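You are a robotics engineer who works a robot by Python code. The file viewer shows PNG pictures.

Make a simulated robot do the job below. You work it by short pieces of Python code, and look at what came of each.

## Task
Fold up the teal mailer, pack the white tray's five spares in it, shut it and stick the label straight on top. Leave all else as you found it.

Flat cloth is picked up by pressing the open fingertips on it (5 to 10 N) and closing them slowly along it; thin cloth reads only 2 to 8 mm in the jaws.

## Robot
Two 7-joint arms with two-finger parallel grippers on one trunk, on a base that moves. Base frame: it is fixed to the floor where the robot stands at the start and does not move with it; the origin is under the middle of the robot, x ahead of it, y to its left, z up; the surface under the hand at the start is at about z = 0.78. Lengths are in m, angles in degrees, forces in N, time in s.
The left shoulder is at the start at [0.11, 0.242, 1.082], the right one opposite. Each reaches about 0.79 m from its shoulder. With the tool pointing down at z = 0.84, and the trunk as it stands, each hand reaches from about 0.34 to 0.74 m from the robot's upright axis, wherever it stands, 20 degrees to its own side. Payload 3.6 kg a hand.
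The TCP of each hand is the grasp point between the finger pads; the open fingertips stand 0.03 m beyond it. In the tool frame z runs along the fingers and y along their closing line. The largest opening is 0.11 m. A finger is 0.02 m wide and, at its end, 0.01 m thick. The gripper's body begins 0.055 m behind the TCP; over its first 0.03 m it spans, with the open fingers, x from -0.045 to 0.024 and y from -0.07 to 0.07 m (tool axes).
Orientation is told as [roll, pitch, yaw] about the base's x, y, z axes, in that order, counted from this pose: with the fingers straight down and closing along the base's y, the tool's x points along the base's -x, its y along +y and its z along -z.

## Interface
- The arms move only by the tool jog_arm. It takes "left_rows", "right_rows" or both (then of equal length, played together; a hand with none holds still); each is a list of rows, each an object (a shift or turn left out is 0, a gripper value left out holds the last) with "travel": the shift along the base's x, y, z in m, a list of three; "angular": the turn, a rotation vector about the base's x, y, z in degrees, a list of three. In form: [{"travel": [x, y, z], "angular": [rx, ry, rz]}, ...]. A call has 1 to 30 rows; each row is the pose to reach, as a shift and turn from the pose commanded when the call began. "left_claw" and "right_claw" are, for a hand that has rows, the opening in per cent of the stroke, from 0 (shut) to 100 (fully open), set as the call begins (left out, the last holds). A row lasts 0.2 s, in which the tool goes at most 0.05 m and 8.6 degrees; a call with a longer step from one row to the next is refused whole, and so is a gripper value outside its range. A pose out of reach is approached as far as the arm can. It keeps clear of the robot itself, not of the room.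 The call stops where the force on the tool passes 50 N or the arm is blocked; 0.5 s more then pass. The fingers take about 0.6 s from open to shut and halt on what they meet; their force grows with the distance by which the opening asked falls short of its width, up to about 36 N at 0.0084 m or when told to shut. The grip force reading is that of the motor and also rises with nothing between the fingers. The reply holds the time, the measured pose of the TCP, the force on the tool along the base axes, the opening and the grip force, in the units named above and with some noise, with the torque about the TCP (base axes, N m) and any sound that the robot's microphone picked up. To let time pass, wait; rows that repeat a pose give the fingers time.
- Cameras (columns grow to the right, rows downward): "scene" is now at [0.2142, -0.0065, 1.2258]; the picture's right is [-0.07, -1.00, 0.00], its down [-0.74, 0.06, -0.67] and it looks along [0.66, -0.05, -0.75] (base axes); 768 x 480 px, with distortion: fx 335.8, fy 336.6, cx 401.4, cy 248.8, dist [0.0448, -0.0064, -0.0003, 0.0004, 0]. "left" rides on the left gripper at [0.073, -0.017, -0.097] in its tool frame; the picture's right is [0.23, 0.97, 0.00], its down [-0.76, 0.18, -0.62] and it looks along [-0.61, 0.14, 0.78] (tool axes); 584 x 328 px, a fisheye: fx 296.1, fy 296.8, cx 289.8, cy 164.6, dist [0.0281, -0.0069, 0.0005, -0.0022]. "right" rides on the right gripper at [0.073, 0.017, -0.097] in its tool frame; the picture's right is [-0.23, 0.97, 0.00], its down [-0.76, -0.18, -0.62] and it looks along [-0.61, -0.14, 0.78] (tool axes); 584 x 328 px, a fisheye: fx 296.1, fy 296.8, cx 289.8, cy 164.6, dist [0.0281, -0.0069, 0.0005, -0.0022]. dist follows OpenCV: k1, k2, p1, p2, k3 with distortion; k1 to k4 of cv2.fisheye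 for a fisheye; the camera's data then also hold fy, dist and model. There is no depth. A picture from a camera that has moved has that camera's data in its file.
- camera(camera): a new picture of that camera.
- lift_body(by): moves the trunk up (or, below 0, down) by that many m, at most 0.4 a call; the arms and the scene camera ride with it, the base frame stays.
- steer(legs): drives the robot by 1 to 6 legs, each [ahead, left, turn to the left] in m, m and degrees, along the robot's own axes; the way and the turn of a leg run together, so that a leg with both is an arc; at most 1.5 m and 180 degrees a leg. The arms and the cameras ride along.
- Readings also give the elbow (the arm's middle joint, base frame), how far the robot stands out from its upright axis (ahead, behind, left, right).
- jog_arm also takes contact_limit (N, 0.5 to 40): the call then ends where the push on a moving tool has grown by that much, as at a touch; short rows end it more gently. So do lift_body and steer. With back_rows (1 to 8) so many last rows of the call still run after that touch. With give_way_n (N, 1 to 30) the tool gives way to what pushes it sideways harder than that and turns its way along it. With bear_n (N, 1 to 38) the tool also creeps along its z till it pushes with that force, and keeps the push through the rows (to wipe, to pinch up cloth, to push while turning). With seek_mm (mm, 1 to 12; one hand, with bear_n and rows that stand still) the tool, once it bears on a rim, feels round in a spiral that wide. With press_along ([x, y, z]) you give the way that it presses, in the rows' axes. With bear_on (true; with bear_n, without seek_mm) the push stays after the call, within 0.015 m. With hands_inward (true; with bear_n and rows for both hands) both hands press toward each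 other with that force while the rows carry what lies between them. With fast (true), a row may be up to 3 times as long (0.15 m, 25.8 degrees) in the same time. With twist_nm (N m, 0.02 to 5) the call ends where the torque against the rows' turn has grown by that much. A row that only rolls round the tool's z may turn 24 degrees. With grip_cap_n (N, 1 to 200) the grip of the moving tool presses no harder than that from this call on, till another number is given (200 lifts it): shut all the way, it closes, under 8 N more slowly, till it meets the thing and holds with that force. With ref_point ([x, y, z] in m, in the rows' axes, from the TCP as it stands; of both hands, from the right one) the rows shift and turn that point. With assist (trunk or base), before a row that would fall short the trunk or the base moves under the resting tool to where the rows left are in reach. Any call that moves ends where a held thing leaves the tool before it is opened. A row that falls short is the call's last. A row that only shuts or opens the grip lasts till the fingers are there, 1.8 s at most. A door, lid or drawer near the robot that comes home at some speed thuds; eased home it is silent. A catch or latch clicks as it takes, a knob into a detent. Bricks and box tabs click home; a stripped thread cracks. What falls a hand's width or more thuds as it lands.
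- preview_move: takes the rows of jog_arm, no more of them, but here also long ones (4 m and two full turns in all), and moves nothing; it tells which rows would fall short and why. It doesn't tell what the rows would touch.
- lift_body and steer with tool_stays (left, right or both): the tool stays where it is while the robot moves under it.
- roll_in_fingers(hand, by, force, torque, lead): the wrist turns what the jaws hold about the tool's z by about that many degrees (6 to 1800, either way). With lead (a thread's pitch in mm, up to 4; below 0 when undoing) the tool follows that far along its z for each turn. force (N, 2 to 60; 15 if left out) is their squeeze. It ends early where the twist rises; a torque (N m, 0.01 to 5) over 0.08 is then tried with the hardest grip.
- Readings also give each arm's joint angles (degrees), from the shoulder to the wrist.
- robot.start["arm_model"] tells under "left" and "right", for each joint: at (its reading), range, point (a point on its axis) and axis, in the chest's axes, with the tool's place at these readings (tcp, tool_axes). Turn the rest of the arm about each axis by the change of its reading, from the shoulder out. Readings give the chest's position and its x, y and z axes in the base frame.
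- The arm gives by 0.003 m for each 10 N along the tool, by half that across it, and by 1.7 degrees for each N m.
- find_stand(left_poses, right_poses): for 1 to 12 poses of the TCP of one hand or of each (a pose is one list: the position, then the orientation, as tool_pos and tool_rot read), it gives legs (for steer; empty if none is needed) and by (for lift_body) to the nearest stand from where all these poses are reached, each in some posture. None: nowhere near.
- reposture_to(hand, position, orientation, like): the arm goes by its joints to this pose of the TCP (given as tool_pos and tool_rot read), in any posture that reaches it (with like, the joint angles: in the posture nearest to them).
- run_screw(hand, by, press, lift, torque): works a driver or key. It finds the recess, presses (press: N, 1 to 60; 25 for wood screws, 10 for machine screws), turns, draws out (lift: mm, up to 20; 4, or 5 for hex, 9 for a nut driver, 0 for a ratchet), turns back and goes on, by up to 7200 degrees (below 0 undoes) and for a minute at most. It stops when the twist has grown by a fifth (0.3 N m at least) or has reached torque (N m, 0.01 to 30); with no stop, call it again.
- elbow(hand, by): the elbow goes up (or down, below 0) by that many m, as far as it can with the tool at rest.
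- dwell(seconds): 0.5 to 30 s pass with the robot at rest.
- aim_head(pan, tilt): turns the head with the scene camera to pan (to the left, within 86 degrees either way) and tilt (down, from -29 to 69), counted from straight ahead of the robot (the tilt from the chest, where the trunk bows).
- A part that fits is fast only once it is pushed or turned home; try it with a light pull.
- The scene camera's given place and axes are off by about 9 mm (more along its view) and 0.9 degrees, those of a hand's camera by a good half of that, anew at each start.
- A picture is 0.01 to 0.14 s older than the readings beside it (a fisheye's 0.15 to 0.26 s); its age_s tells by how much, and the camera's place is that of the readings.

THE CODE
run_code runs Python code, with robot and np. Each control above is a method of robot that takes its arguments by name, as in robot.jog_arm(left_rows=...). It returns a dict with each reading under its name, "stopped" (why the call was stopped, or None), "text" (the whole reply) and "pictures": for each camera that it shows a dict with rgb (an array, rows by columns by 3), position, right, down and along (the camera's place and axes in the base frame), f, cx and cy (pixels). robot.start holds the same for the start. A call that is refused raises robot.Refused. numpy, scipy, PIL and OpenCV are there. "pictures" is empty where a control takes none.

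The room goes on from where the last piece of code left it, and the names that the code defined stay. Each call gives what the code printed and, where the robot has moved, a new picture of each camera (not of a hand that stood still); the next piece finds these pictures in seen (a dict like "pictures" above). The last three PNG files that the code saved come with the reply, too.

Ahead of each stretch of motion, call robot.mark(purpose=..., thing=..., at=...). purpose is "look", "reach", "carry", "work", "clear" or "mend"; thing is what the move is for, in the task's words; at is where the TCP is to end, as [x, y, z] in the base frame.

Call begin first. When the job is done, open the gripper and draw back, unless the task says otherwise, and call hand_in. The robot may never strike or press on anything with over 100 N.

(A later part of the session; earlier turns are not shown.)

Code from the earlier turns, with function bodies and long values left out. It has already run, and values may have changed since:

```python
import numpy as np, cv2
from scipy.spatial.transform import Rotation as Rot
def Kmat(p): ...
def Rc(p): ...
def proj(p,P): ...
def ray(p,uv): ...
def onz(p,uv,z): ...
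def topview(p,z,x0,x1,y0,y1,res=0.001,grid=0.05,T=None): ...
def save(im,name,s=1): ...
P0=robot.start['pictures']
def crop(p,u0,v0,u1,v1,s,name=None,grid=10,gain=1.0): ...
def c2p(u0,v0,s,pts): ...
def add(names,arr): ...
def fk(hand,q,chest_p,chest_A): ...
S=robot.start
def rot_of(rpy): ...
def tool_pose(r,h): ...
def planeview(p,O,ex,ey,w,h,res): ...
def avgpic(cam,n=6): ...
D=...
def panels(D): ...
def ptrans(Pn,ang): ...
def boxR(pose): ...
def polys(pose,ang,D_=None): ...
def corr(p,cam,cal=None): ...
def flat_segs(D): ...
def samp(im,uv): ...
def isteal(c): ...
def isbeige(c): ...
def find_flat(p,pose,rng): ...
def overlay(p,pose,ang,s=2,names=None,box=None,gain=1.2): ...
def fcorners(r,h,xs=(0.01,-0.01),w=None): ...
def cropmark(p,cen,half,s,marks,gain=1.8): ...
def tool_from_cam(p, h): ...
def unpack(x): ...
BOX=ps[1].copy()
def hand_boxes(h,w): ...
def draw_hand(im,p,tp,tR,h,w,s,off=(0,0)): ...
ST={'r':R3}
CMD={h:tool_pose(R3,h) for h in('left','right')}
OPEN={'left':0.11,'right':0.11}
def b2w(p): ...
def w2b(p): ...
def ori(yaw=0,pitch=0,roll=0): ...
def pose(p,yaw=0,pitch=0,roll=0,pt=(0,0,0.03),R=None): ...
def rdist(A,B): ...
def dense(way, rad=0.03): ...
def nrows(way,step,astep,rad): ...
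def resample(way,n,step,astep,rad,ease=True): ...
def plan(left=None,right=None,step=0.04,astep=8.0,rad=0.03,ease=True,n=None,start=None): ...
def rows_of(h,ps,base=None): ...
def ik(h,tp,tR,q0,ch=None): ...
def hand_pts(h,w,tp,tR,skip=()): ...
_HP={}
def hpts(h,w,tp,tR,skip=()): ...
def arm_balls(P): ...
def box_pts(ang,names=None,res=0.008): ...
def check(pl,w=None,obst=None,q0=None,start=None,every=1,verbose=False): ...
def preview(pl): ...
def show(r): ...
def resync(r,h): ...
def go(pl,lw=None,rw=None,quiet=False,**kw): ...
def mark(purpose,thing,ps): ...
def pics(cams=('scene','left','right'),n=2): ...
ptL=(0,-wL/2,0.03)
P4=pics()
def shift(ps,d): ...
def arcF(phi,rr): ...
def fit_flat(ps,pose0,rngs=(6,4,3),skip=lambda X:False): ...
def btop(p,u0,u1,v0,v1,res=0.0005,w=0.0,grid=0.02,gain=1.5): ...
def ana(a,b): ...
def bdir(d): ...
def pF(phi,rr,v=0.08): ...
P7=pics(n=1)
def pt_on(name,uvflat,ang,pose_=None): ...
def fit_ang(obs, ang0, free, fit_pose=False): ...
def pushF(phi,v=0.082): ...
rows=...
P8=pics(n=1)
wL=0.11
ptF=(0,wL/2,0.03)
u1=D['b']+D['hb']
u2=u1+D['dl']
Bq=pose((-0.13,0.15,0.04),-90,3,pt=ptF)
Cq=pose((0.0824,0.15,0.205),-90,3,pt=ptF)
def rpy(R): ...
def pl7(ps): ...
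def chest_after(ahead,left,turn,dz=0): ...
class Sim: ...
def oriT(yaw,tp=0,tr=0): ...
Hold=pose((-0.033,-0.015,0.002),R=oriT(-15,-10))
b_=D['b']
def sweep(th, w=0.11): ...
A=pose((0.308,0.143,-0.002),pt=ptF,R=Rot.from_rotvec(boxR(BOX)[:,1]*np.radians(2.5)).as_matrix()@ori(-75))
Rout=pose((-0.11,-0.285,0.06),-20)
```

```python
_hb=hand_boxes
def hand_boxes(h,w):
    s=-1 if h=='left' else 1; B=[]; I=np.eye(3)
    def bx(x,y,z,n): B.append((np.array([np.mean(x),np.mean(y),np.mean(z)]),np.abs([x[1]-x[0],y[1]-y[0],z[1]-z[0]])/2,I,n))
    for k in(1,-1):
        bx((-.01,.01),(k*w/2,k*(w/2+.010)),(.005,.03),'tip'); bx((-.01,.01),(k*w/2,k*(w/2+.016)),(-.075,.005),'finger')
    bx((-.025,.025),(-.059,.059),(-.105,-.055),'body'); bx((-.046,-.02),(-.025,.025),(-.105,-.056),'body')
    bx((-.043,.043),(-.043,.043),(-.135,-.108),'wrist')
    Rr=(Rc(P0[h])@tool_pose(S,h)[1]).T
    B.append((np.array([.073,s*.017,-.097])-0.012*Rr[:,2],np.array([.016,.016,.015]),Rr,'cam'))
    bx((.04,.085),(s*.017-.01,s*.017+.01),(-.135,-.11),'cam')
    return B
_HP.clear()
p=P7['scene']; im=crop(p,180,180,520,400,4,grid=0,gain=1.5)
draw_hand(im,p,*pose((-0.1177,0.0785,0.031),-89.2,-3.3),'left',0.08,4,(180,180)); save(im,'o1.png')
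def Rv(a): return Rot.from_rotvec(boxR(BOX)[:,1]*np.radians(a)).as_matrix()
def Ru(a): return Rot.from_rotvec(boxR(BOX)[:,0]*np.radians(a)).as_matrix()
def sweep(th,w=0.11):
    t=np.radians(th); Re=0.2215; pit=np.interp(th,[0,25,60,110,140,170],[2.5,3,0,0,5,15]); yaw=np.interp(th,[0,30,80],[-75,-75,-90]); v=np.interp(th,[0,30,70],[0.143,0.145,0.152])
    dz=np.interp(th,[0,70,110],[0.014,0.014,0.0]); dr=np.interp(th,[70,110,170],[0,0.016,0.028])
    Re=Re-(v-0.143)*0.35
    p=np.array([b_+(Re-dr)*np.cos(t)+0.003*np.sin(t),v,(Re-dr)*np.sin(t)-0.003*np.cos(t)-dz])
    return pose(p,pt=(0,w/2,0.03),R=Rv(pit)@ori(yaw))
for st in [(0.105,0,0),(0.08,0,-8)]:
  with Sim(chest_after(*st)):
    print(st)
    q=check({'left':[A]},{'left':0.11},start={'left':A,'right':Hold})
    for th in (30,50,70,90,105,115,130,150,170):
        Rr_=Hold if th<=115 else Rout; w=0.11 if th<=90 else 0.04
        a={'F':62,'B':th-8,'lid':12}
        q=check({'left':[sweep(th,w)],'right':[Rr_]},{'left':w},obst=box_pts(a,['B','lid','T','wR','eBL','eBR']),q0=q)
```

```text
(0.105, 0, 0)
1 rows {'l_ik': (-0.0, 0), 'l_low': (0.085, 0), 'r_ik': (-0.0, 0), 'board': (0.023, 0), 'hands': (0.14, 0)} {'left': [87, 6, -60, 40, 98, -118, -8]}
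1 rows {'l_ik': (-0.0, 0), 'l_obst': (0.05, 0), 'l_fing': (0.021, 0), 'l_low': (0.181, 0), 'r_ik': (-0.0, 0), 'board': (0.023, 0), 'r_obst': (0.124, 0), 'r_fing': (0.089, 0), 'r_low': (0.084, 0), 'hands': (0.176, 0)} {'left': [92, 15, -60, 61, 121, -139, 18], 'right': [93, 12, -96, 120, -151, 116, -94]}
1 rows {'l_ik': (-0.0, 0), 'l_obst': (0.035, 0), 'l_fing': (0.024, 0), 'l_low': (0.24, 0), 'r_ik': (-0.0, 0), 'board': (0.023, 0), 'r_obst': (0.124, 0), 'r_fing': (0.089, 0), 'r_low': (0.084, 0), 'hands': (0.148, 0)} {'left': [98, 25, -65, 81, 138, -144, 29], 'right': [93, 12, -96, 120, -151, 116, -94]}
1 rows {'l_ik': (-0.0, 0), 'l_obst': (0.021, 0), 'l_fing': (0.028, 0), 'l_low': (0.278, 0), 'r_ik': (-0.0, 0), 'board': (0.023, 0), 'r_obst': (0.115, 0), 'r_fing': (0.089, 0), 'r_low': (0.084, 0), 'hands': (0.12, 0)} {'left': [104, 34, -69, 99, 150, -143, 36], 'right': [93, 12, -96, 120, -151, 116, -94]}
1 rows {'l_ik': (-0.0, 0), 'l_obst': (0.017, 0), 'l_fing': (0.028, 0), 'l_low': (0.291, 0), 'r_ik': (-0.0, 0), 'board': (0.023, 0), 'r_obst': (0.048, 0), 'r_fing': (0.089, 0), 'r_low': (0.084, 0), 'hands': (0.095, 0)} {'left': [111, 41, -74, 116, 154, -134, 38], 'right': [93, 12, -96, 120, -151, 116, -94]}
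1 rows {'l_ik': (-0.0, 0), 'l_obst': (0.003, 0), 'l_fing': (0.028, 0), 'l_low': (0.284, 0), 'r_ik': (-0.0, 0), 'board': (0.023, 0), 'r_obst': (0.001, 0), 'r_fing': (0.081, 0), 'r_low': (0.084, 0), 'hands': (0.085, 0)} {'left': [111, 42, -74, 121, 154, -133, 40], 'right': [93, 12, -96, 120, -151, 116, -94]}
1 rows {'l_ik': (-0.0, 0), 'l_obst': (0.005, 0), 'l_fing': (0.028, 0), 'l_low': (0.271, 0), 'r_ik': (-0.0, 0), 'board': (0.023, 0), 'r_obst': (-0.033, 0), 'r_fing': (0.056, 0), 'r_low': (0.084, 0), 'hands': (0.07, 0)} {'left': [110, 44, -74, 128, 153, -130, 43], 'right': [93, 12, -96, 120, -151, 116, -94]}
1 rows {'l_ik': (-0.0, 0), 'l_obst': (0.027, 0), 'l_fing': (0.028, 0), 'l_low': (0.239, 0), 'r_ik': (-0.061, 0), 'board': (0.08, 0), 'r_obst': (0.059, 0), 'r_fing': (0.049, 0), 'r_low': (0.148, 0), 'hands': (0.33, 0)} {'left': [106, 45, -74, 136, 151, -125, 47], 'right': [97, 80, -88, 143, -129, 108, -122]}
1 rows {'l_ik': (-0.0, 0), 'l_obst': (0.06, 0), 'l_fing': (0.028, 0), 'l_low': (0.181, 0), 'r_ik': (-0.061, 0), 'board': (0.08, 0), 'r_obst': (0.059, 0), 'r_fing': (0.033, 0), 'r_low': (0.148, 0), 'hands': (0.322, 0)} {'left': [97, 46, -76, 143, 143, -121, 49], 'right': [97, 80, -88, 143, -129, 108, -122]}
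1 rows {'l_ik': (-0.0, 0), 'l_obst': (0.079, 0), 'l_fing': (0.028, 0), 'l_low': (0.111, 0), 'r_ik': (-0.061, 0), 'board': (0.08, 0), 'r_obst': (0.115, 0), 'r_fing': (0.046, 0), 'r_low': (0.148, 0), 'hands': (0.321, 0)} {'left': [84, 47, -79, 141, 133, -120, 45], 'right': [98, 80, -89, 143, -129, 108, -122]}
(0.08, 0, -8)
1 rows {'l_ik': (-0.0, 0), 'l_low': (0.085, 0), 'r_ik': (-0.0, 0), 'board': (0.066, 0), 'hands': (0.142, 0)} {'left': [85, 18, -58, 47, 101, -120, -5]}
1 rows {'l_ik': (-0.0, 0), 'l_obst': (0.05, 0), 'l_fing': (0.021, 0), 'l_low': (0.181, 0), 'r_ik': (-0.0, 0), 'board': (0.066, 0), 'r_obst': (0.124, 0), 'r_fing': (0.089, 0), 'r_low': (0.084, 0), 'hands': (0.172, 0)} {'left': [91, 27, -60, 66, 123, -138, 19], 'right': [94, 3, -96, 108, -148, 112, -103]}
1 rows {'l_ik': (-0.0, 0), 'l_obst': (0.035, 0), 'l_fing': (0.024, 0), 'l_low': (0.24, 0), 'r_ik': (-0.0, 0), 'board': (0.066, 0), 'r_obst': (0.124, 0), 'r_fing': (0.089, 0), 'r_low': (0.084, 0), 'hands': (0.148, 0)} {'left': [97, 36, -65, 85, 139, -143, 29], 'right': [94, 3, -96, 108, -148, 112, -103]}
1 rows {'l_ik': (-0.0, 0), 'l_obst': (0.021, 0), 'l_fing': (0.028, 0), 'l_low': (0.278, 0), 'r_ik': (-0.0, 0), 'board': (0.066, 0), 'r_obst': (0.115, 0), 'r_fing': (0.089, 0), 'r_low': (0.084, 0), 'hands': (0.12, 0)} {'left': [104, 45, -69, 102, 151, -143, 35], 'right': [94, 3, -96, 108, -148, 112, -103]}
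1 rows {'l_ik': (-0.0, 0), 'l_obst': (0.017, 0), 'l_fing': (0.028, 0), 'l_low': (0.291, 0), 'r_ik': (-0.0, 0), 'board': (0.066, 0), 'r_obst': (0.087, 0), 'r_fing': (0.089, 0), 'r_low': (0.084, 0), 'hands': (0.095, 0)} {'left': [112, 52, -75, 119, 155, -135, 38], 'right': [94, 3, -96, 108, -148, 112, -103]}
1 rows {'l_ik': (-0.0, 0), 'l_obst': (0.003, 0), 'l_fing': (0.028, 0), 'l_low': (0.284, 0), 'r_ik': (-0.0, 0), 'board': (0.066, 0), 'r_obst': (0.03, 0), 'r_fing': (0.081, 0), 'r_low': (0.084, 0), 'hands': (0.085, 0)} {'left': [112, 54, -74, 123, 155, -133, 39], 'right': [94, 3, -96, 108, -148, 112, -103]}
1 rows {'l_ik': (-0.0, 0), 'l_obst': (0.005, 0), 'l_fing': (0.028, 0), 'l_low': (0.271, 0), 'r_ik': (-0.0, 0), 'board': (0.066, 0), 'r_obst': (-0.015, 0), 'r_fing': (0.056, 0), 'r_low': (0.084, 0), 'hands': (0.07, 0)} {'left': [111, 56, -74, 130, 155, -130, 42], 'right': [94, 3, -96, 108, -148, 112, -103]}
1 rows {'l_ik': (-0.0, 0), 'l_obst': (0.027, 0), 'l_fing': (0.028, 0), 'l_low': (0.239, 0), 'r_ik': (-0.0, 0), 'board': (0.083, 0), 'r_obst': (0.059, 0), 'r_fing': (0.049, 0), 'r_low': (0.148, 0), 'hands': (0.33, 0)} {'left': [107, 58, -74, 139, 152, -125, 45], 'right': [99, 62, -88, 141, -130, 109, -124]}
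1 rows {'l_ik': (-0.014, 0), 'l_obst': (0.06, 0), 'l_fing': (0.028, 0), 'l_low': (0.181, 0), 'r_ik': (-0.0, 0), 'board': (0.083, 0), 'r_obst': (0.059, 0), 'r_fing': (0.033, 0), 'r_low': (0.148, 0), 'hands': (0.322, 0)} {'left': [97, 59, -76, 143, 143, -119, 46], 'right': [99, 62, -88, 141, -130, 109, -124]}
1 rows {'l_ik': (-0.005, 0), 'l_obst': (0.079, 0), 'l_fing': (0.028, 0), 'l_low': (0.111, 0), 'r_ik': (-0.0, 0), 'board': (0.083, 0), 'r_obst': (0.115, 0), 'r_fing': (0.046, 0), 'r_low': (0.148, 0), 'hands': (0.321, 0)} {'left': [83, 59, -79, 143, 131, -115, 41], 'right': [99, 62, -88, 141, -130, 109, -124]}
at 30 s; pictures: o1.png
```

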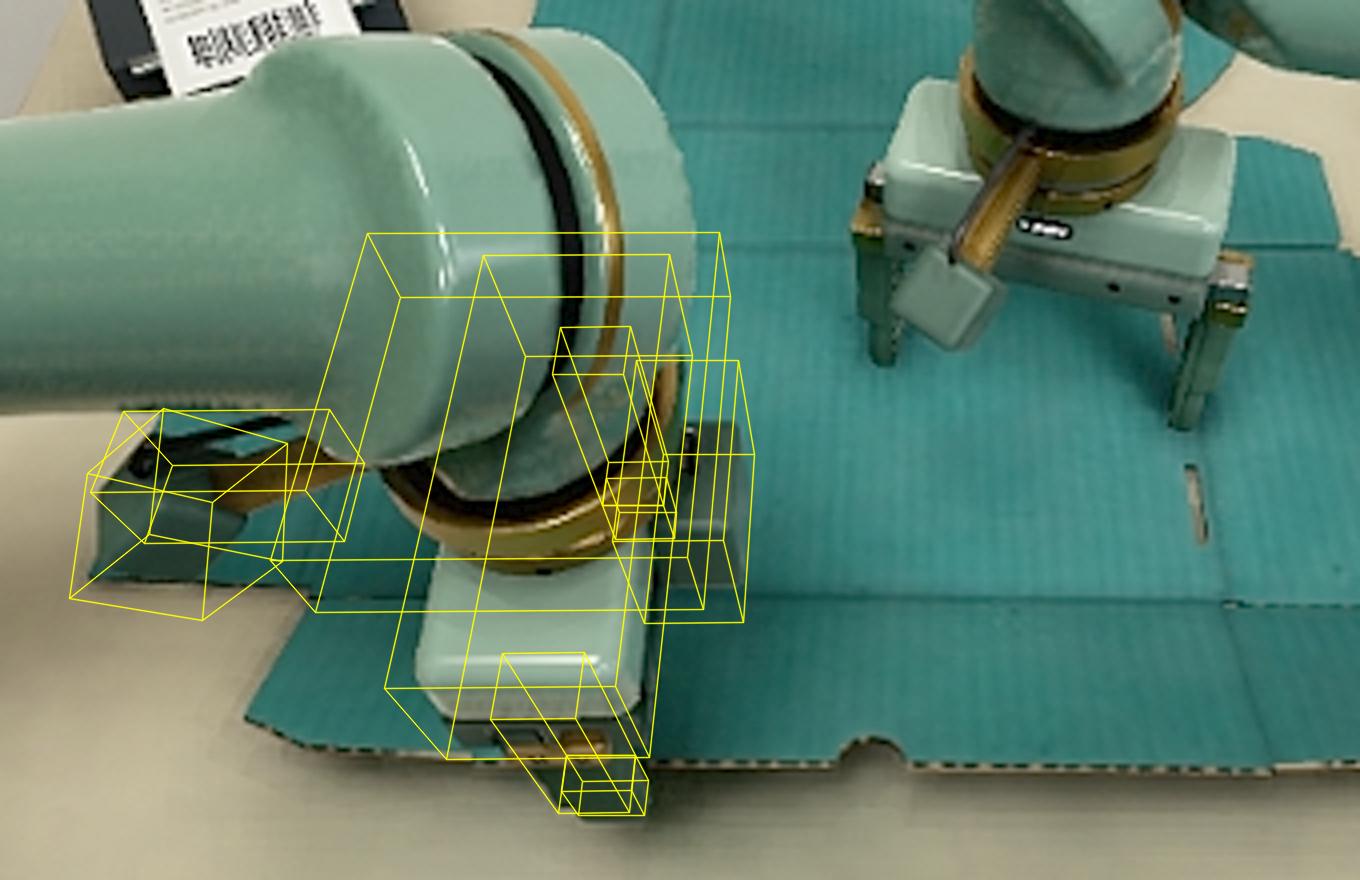

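```python
wL=0.08; ptL=(0,-wL/2,0.03)
resync(ST['r'],'right')
Hold=pose((0.030,-0.08,0.003),-15)
mark('work','teal mailer: hold the base down',Hold)
r=go({'right':[pose((0.016,-0.061,0.003),-15),pose((0.022,-0.07,0.006),-15),Hold]},quiet=True)
r=go({'right':[shift(Hold,(0,0,-0.004)),shift(Hold,(0,0,-0.007))]},bear_n=22,bear_on=True)
rows=[pushF(a) for a in (60,74,88,103,118,132,145,153)]
check({'left':rows+[pushF(178)]})
mark('work','teal mailer: fold the front wall',pushF(178))
r=go({'left':rows})
r=go({'left':[pushF(a) for a in (160,166,171,175,178)]},contact_limit=8)
P9=pics(n=1)
save(overlay(P9['scene'],BOX,{'F':175},s=4,box=(180,180,620,380)),'o2.png')
```

```text
left tip [-91.2  82.5  49.7] yaw,roll,pitch [-90.    0.2  -3.3] F [-0.2 -0.2  0.2] M [-0.    0.02  0.  ] w 0.0803 0.1 q [86, 30, -76, 122, 121, -128, 44]
right tip [ 28.1 -82.6   0. ] yaw,roll,pitch [-14.8  -0.   -0.1] F [-3.9 -0.9 29.2] M [-0.11  0.16  0.12] w 0.11 0.1 q [94, 21, -90, 87, -132, 104, -131]
None | time_s: 32.0 ; right joints allow a turn about the tool's z of: [320.0, -50.0]
9 rows {'l_ik': (-0.0, 8), 'l_low': (0.091, 8), 'r_ik': (-0.0, 8), 'board': (0.089, 0), 'hands': (0.047, 8)} {'left': [77, 23, -67, 96, 107, -127, 19]}
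left tip [10.1 82.  37.1] yaw,roll,pitch [-90.2   0.3  -2.2] F [-8.1  2.  14.1] M [ 0.09  0.81 -0.11] w 0.081 4.2 q [82, 23, -68, 97, 116, -130, 24]
right tip [ 28.2 -82.6   0. ] yaw,roll,pitch [-14.8  -0.1  -0.2] F [ 0.3 -0.8 21. ] M [0.01 0.06 0.08] w 0.1099 0.0 q [94, 21, -90, 87, -132, 104, -131]
None | time_s: 34.1 ; left joints allow a turn about the tool's z of: [210.0, -160.0]
left tip [12.3 81.4 35.3] yaw,roll,pitch [-90.4   0.2  -1.9] F [-4.6  0.6  7.2] M [ 0.04  0.38 -0.04] w 0.0805 1.8 q [82, 23, -68, 96, 115, -130, 23]
right tip [ 28.4 -82.6   0. ] yaw,roll,pitch [-14.9  -0.1  -0.2] F [-0.9  0.6 23. ] M [-0.03  0.07  0.04] w 0.1102 0.1 q [94, 21, -90, 87, -132, 104, -131]
stopped in row 2 (left hand): the force on the tool changed by as much as was asked; the commanded pose now lies on the row's line, as far along as the tool got | time_s: 35.4 ; left joints allow a turn about the tool's z of: [210.0, -160.0] ; stopped in row 2 (left hand): the force on the tool changed by as much as was asked; the commanded pose now lies on the row's line, as far along as the tool got
at 35 s; pictures: scene, right, left, o2.png
```

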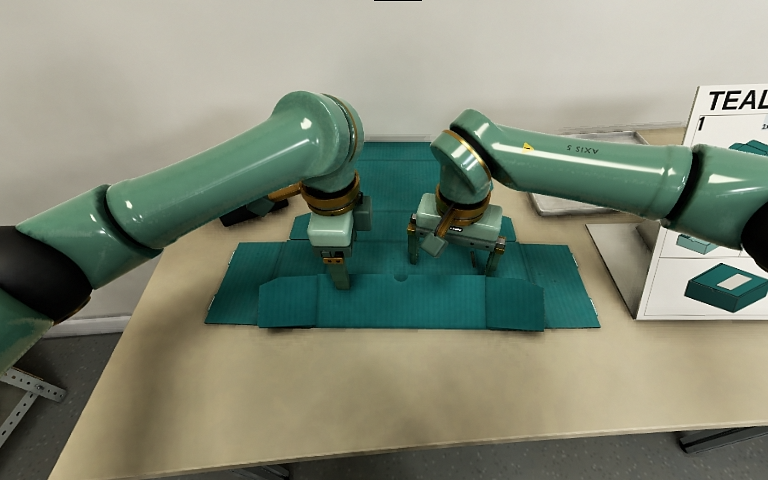

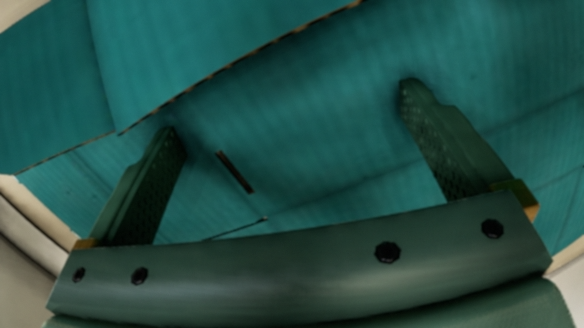

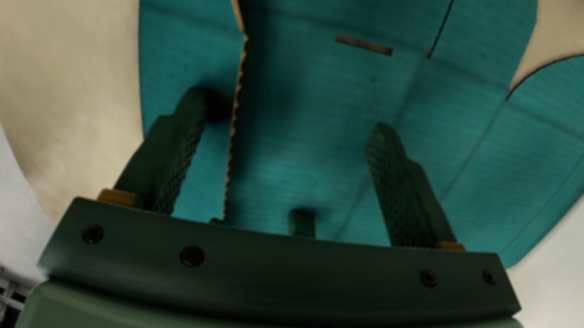

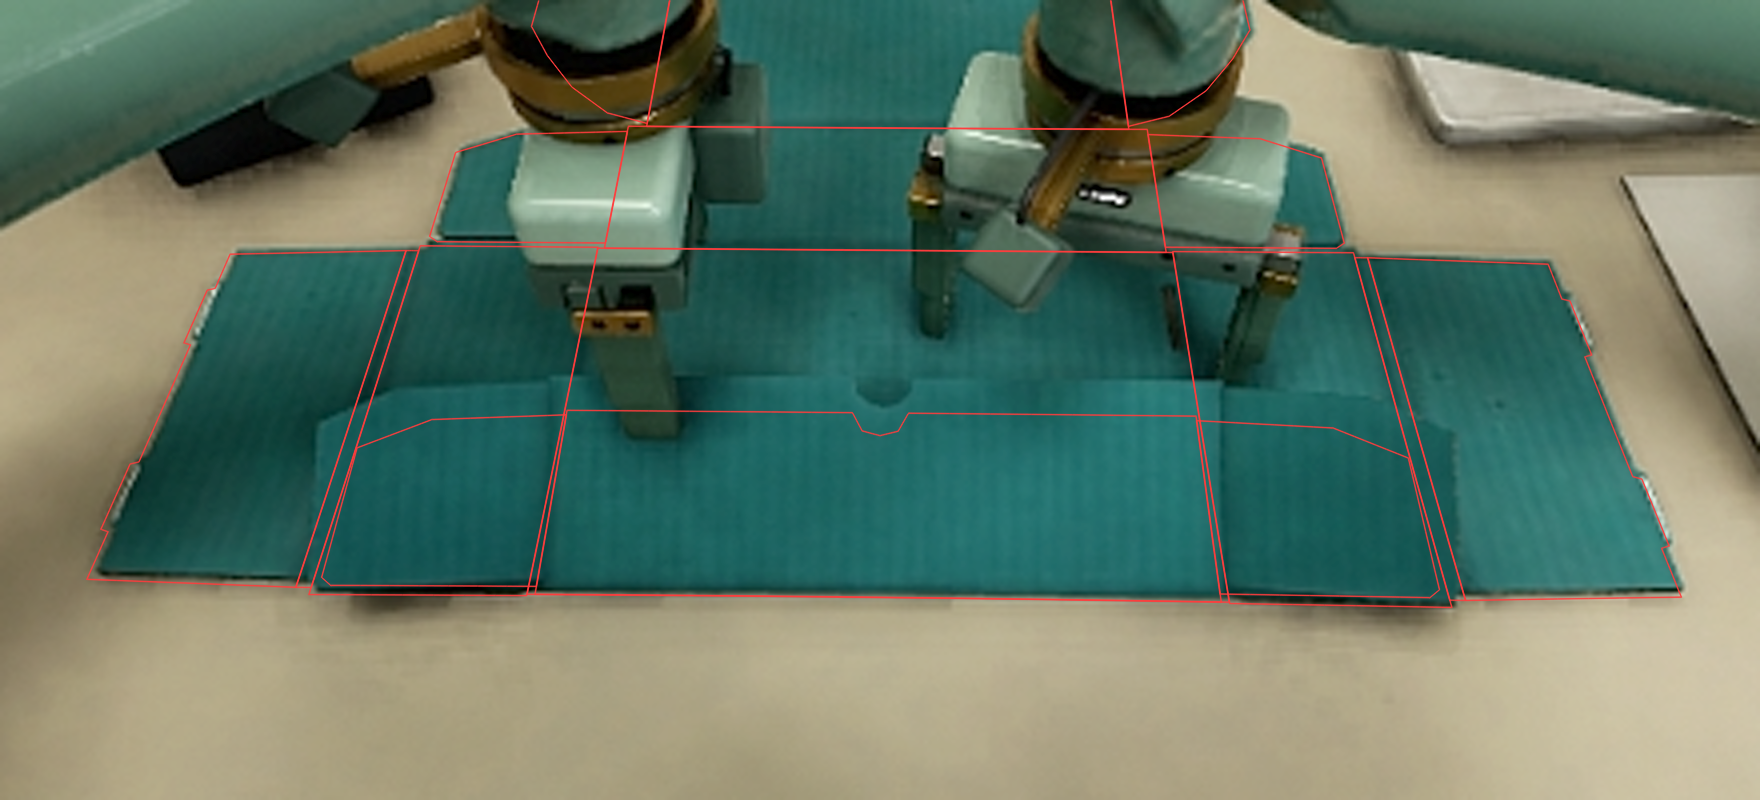

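```python
rows=[pushF(a) for a in (140,126,110,94,80)]+[pose((-0.116,0.085,0.060),-90,-3.5,pt=ptL),pose((-0.122,0.088,0.060),-90,-3.5,pt=ptL)]
mark('work','teal mailer: let the front wall spring back',rows[-1])
r=go({'left':rows})
P9=pics(n=1)
BOX[:]=fit_flat({'scene':P9['scene']},BOX,(4,3),skip=lambda X:X[0]<-0.07)
save(overlay(P9['scene'],BOX,{'F':74},s=4,box=(180,180,620,380)),'o2.png')
save(overlay(P9['left'],BOX,{'F':74},gain=2.0),'o1.png')
```

```text
left tip [-80.7  88.7  63.5] yaw,roll,pitch [-89.4  -0.2  -5. ] F [-0.4  0.7  0.6] M [-0.    0.02 -0.01] w 0.08 0.1 q [87, 32, -75, 123, 121, -128, 43]
right tip [ 28.4 -82.6   0. ] yaw,roll,pitch [-14.9  -0.1  -0.2] F [-0.9 -0.9 21.8] M [-0.19  0.15  0.01] w 0.1102 0.1 q [94, 21, -90, 87, -132, 104, -130]
None | time_s: 37.1 ; left joints allow a turn about the tool's z of: [230.0, -140.0]
[ 0.5104 -0.0711  0.7827 16.4549] d [ 1.8 -2.1  0. ] -0.06 [63] 0.38
at 37 s; pictures: scene, left, o2.png, o1.png
```

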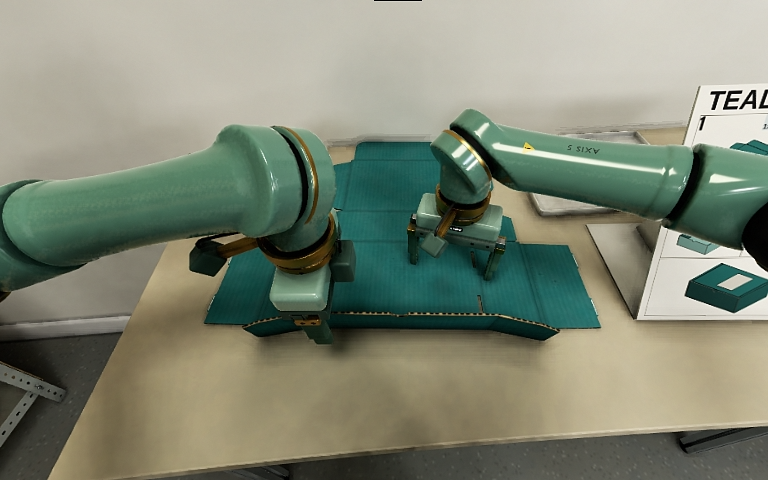

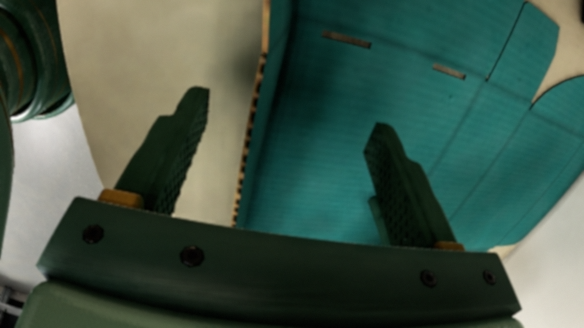

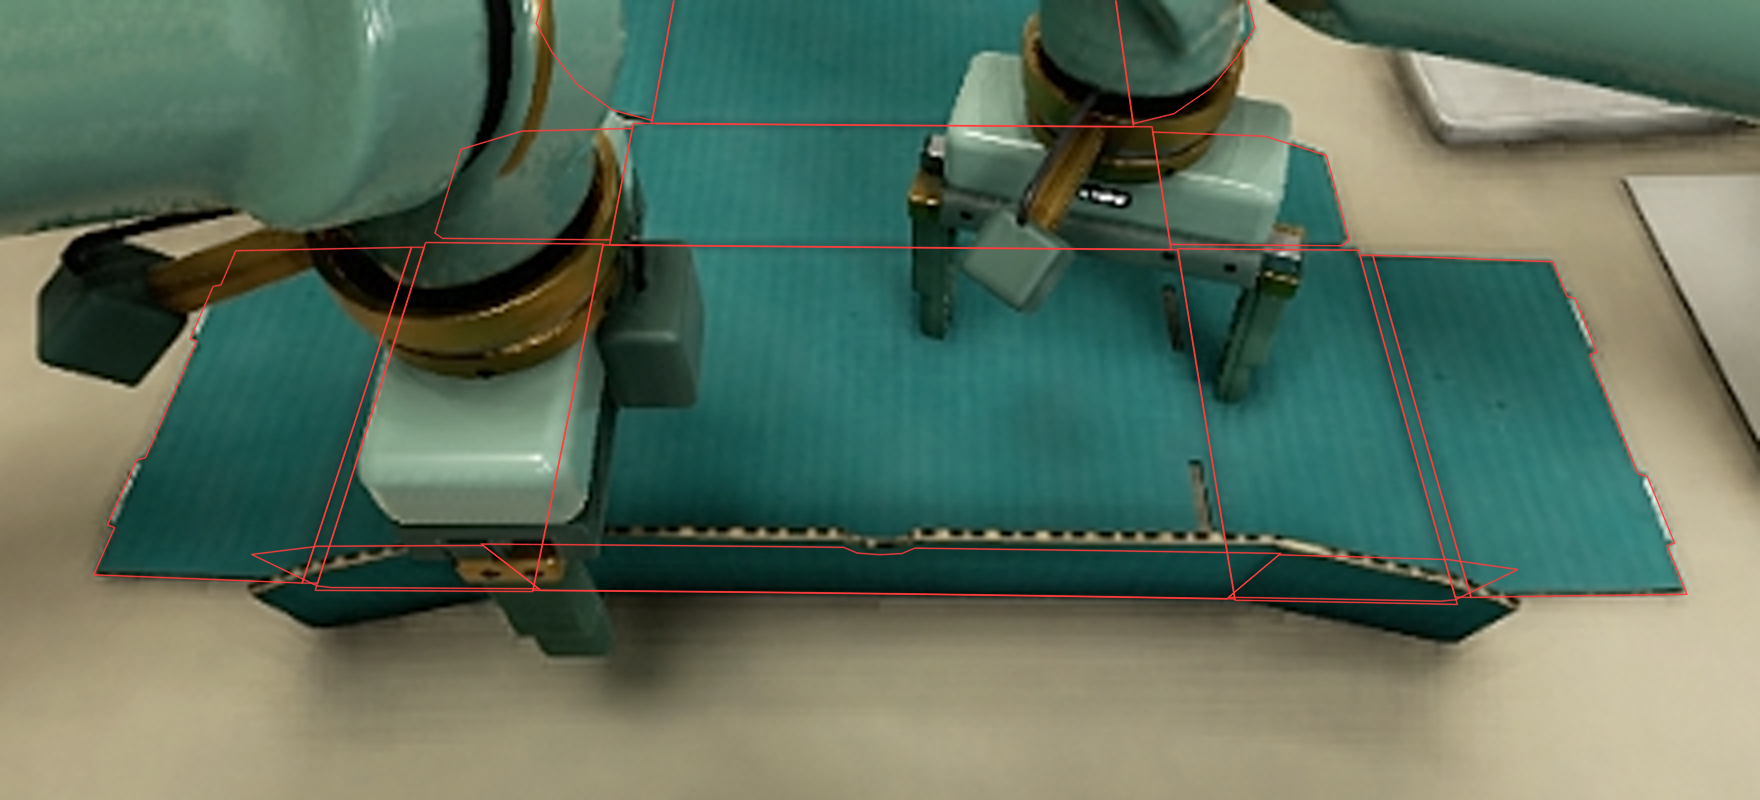

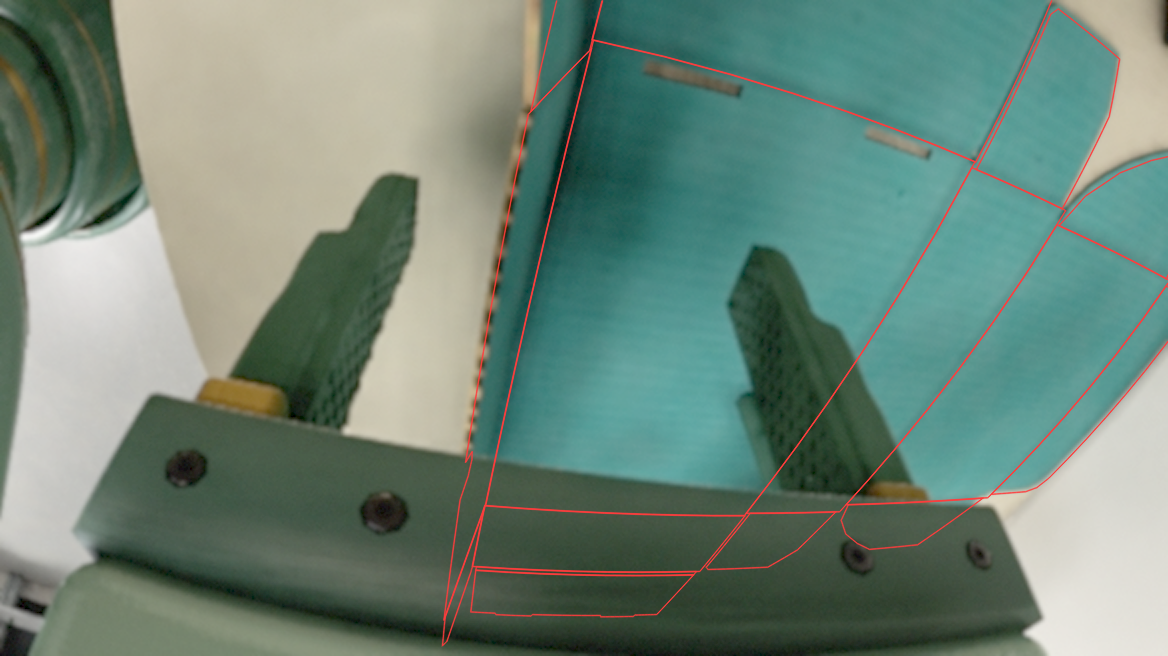

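```python
ANG={'F':76.5,'eFL':-10,'eFR':-10}
wE=0.08; ptT=(0,wE/2+0.005,0.03)   # centre of the far fingertip at yaw -90
def earF(psi,s,e=0.052,z=0.006):
    t=np.radians(psi); d=np.array([np.sin(t),s*np.cos(t)]); n=np.array([np.cos(t),-s*np.sin(t)])
    c=np.array([-b_,s*D['af']])+e*d-n*(0.0015+abs(n[0])*0.005+abs(n[1])*0.010)
    return pose((c[0],c[1],z),-90,pt=ptT)
way=[pose((-0.045,0.10,0.092),-90,pt=ptT),pose((-0.126,0.172,0.095),-90,pt=ptT),pose((-0.124,0.176,0.04),-90,pt=ptT),earF(-18,1,z=0.008)]
pl1=plan(left=way,step=0.035,rad=0.02)
pl2={'left':[earF(a,1) for a in (-5,12,30,50,70,90,108,126,140,148)]}
q=check(pl1,obst=box_pts(ANG,['F','eFL'])); preview(pl1)
check(pl2,q0=q); preview({'left':pl1['left']+pl2['left']})
for ps in pl1['left']+pl2['left']: print((w2b(ps[0]+ps[1]@np.array(ptT))*1000).round(),end='')
```

```text
8 rows {'l_ik': (-0.0, 7), 'l_obst': (0.024, 7), 'l_fing': (0.003, 6), 'l_low': (0.096, 7), 'r_ik': (-0.0, 7), 'board': (0.088, 0), 'hands': (0.075, 0)} {'left': [73, 49, -73, 137, 114, -124, 36]}
every row is in reach
10 rows {'l_ik': (-0.0, 9), 'l_low': (0.094, 9), 'r_ik': (-0.0, 9), 'board': (0.088, 0), 'hands': (0.057, 9)} {'left': [79, 30, -76, 118, 115, -126, 37]}
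every row is in reach
[-42.  95.  79.][-61. 114.  93.][-86. 136.  94.][-110.  158.   94.][-125.  173.   76.][-123.  175.   44.][-113.  172.   19.][-107.  170.    8.][-94. 174.   6.][-80. 176.   6.][-66. 174.   6.][-51. 166.   6.][-38. 153.   6.][-30. 135.   6.][-29. 119.   6.][-33. 103.   6.][-40.  91.   6.][-45.  85.   6.]
at 37 s; pictures: scene
```

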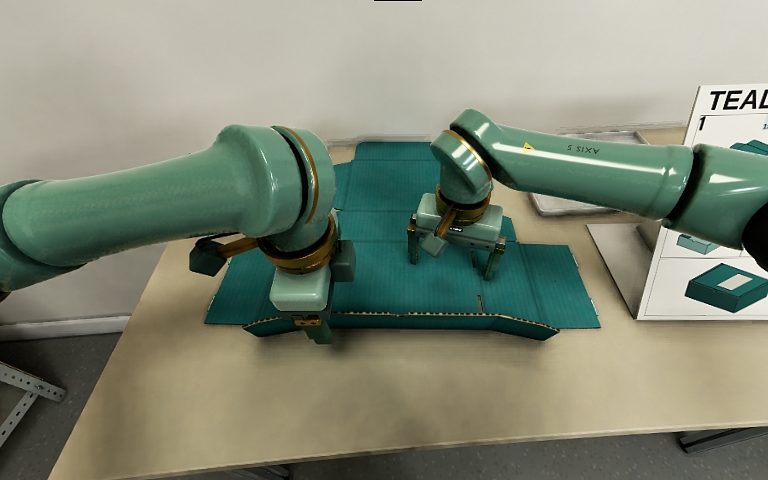

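```python
way=[pose((-0.045,0.10,0.094),-90,pt=ptT),pose((-0.132,0.172,0.100),-90,pt=ptT),pose((-0.129,0.176,0.04),-90,pt=ptT),earF(-20,1,z=0.009)]
pl1=plan(left=way,step=0.03,rad=0.015,ease=False)
mark('work','teal mailer: fold the left front ear',earF(148,1))
r=go({'left':pl1['left']+pl2['left']})
P9=pics(n=1)
save(overlay(P9['scene'],BOX,{'F':76,'eFL':148},s=4,box=(180,180,620,380)),'o2.png')
save(overlay(P9['left'],BOX,{'F':76,'eFL':148},gain=2.0),'o1.png')
```

```text
left tip [-171.8  170.9   90.8] yaw,roll,pitch [-89.4  -0.3  -1.7] F [-0.1 -0.3  0.5] M [ 0.01 -0.    0.04] w 0.08 0.1 q [91, 50, -73, 144, 133, -125, 47]
right tip [ 26.7 -80.5   0. ] yaw,roll,pitch [-14.9  -0.1  -0.2] F [-2.4 -0.5 22.3] M [-0.16  0.12  0.03] w 0.1102 0.0 q [94, 21, -90, 87, -132, 104, -130]
None | time_s: 38.5 ; left hand out of reach, approached as far as the arm can: row 5 (row 5: joint 4 at its end (1 is at the shoulder); short by 0.006 m and 0.0 degrees) ; left joints allow a turn about the tool's z of: [240.0, -160.0]
at 39 s; pictures: scene, left, o2.png, o1.png
```

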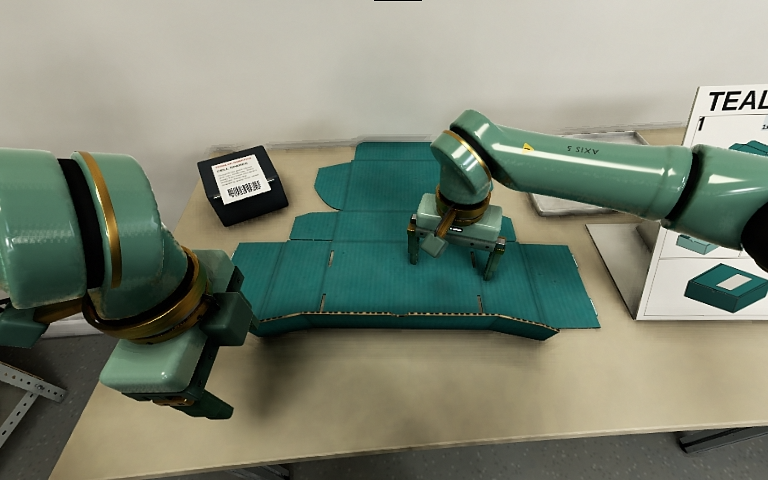

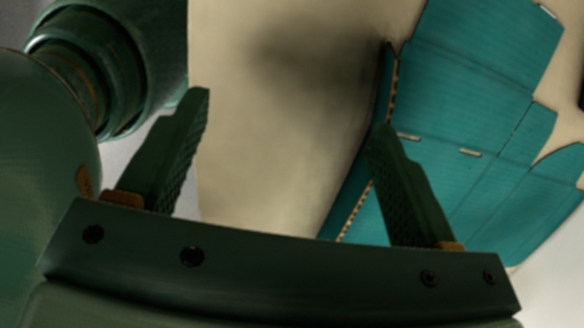

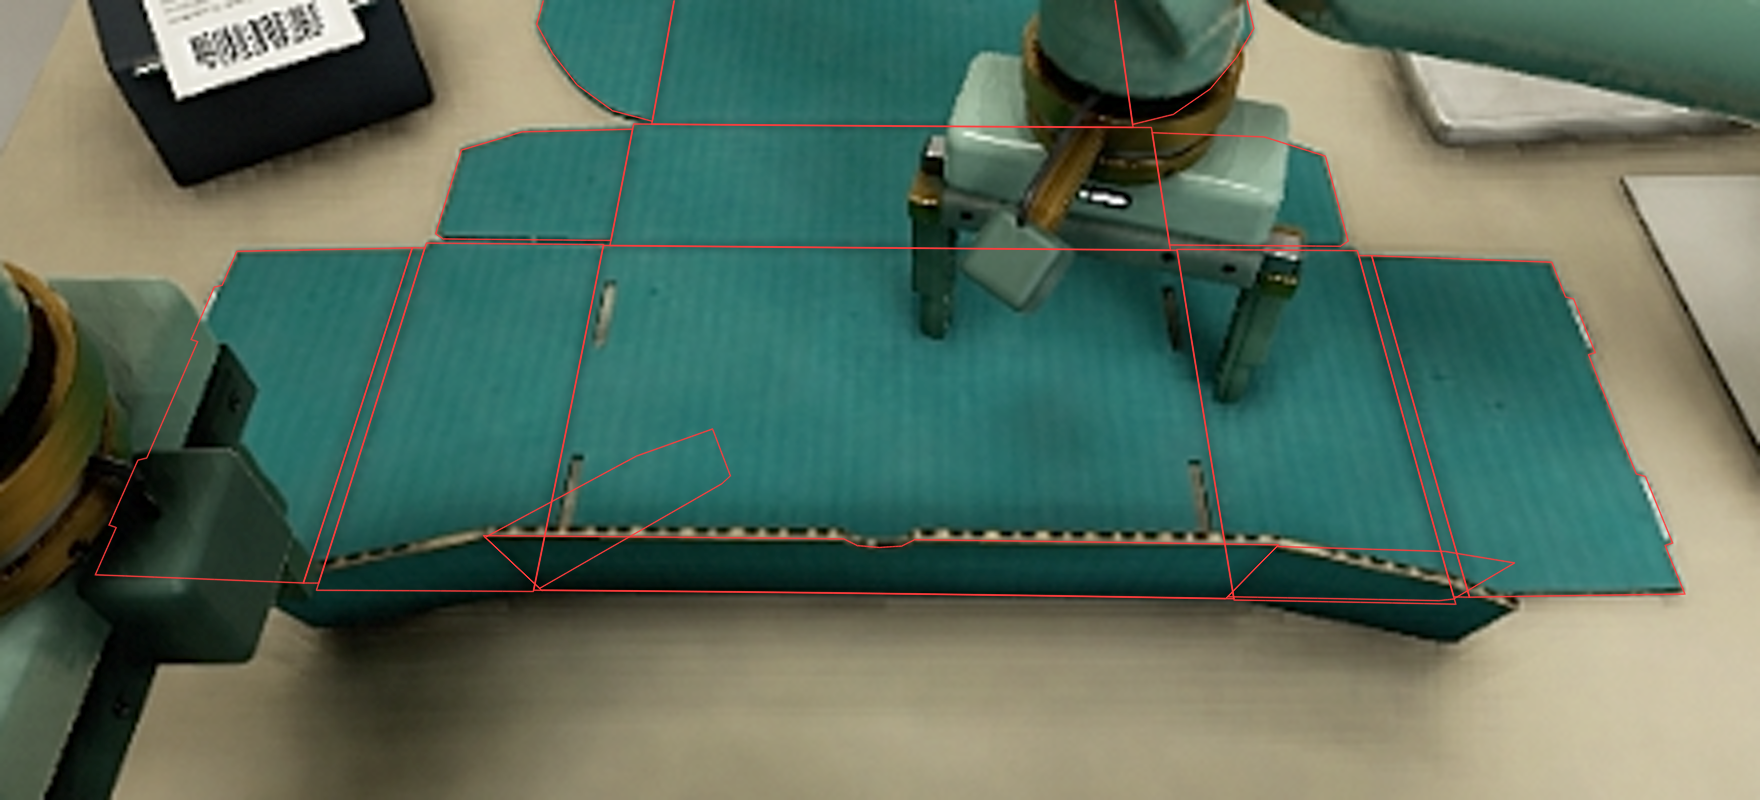

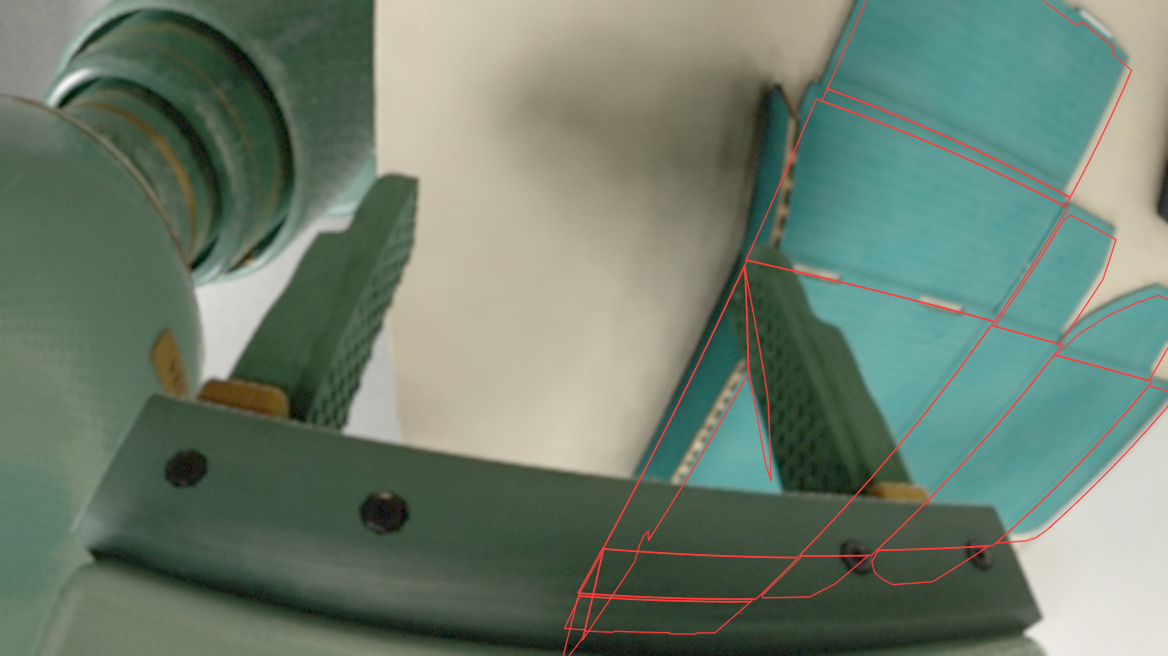

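```python
def go(pl,lw=None,rw=None,quiet=False,**kw):
    n=len(next(iter(pl.values())))
    for h in pl:
        F=np.array(ST['r'][h+'_force'])
        if np.linalg.norm(F)<2.0: CMD[h]=tool_pose(ST['r'],h) if (np.linalg.norm(CMD[h][0]-tool_pose(ST['r'],h)[0])>0.0025 or rdist(CMD[h][1],tool_pose(ST['r'],h)[1])>0.8) else CMD[h]
    for i0 in range(0,n,30):
        a={h+'_rows':rows_of(h,ps[i0:i0+30]) for h,ps in pl.items()}
        if lw is not None: a['left_claw']=float(np.clip(lw/0.11*100,0,100)); OPEN['left']=lw
        if rw is not None: a['right_claw']=float(np.clip(rw/0.11*100,0,100)); OPEN['right']=rw
        r=robot.jog_arm(**a,**kw); ST['r']=r
        short='out of reach' in r['text']; r['short']=short
        for h,ps in pl.items():
            CMD[h]=ps[i0:i0+30][-1]
            if r['stopped'] or short or 'bear_n' in kw or 'give_way_n' in kw or np.linalg.norm(CMD[h][0]-tool_pose(r,h)[0])>0.010: resync(r,h)
        if r['stopped'] or short: break
    if not quiet or r['stopped'] or short: show(r)
    return r
def ok(pl):
    t=robot.preview_move(**{h+'_rows':rows_of(h,ps[:30]) for h,ps in pl.items()})['text']
    good='short' not in t
    if not good: print(t[:600])
    return good
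resync(ST['r'],'left')
pl={'left':[pose((-0.127,0.175,0.07),-90,pt=ptT),pose((-0.125,0.176,0.045),-90,pt=ptT),pose((-0.119,0.174,0.022),-90,pt=ptT),earF(-19,1,z=0.009)]+pl2['left']}
if ok(pl):
    mark('work','teal mailer: fold the left front ear',earF(148,1))
    r=go(pl)
P9=pics(n=1)
save(overlay(P9['scene'],BOX,{'F':76,'eFL':148},s=4,box=(180,180,620,380)),'o2.png')
save(overlay(P9['left'],BOX,{'F':76,'eFL':148},gain=2.0),'o1.png')
```

```text
left tip [-90.1  82.6   5.4] yaw,roll,pitch [-89.9   0.2   0.2] F [0.7 0.1 0.1] M [ 0.01 -0.03 -0.01] w 0.0801 0.1 q [79, 29, -76, 117, 115, -126, 38]
right tip [ 26.8 -80.5   0. ] yaw,roll,pitch [-14.9  -0.1  -0.2] F [-2.2 -1.1 22.7] M [-0.11  0.17 -0.04] w 0.1102 0.1 q [94, 21, -90, 87, -132, 104, -130]
None | time_s: 41.7 ; left joints allow a turn about the tool's z of: [230.0, -140.0]
at 42 s; pictures: scene, left, o2.png, o1.png
```

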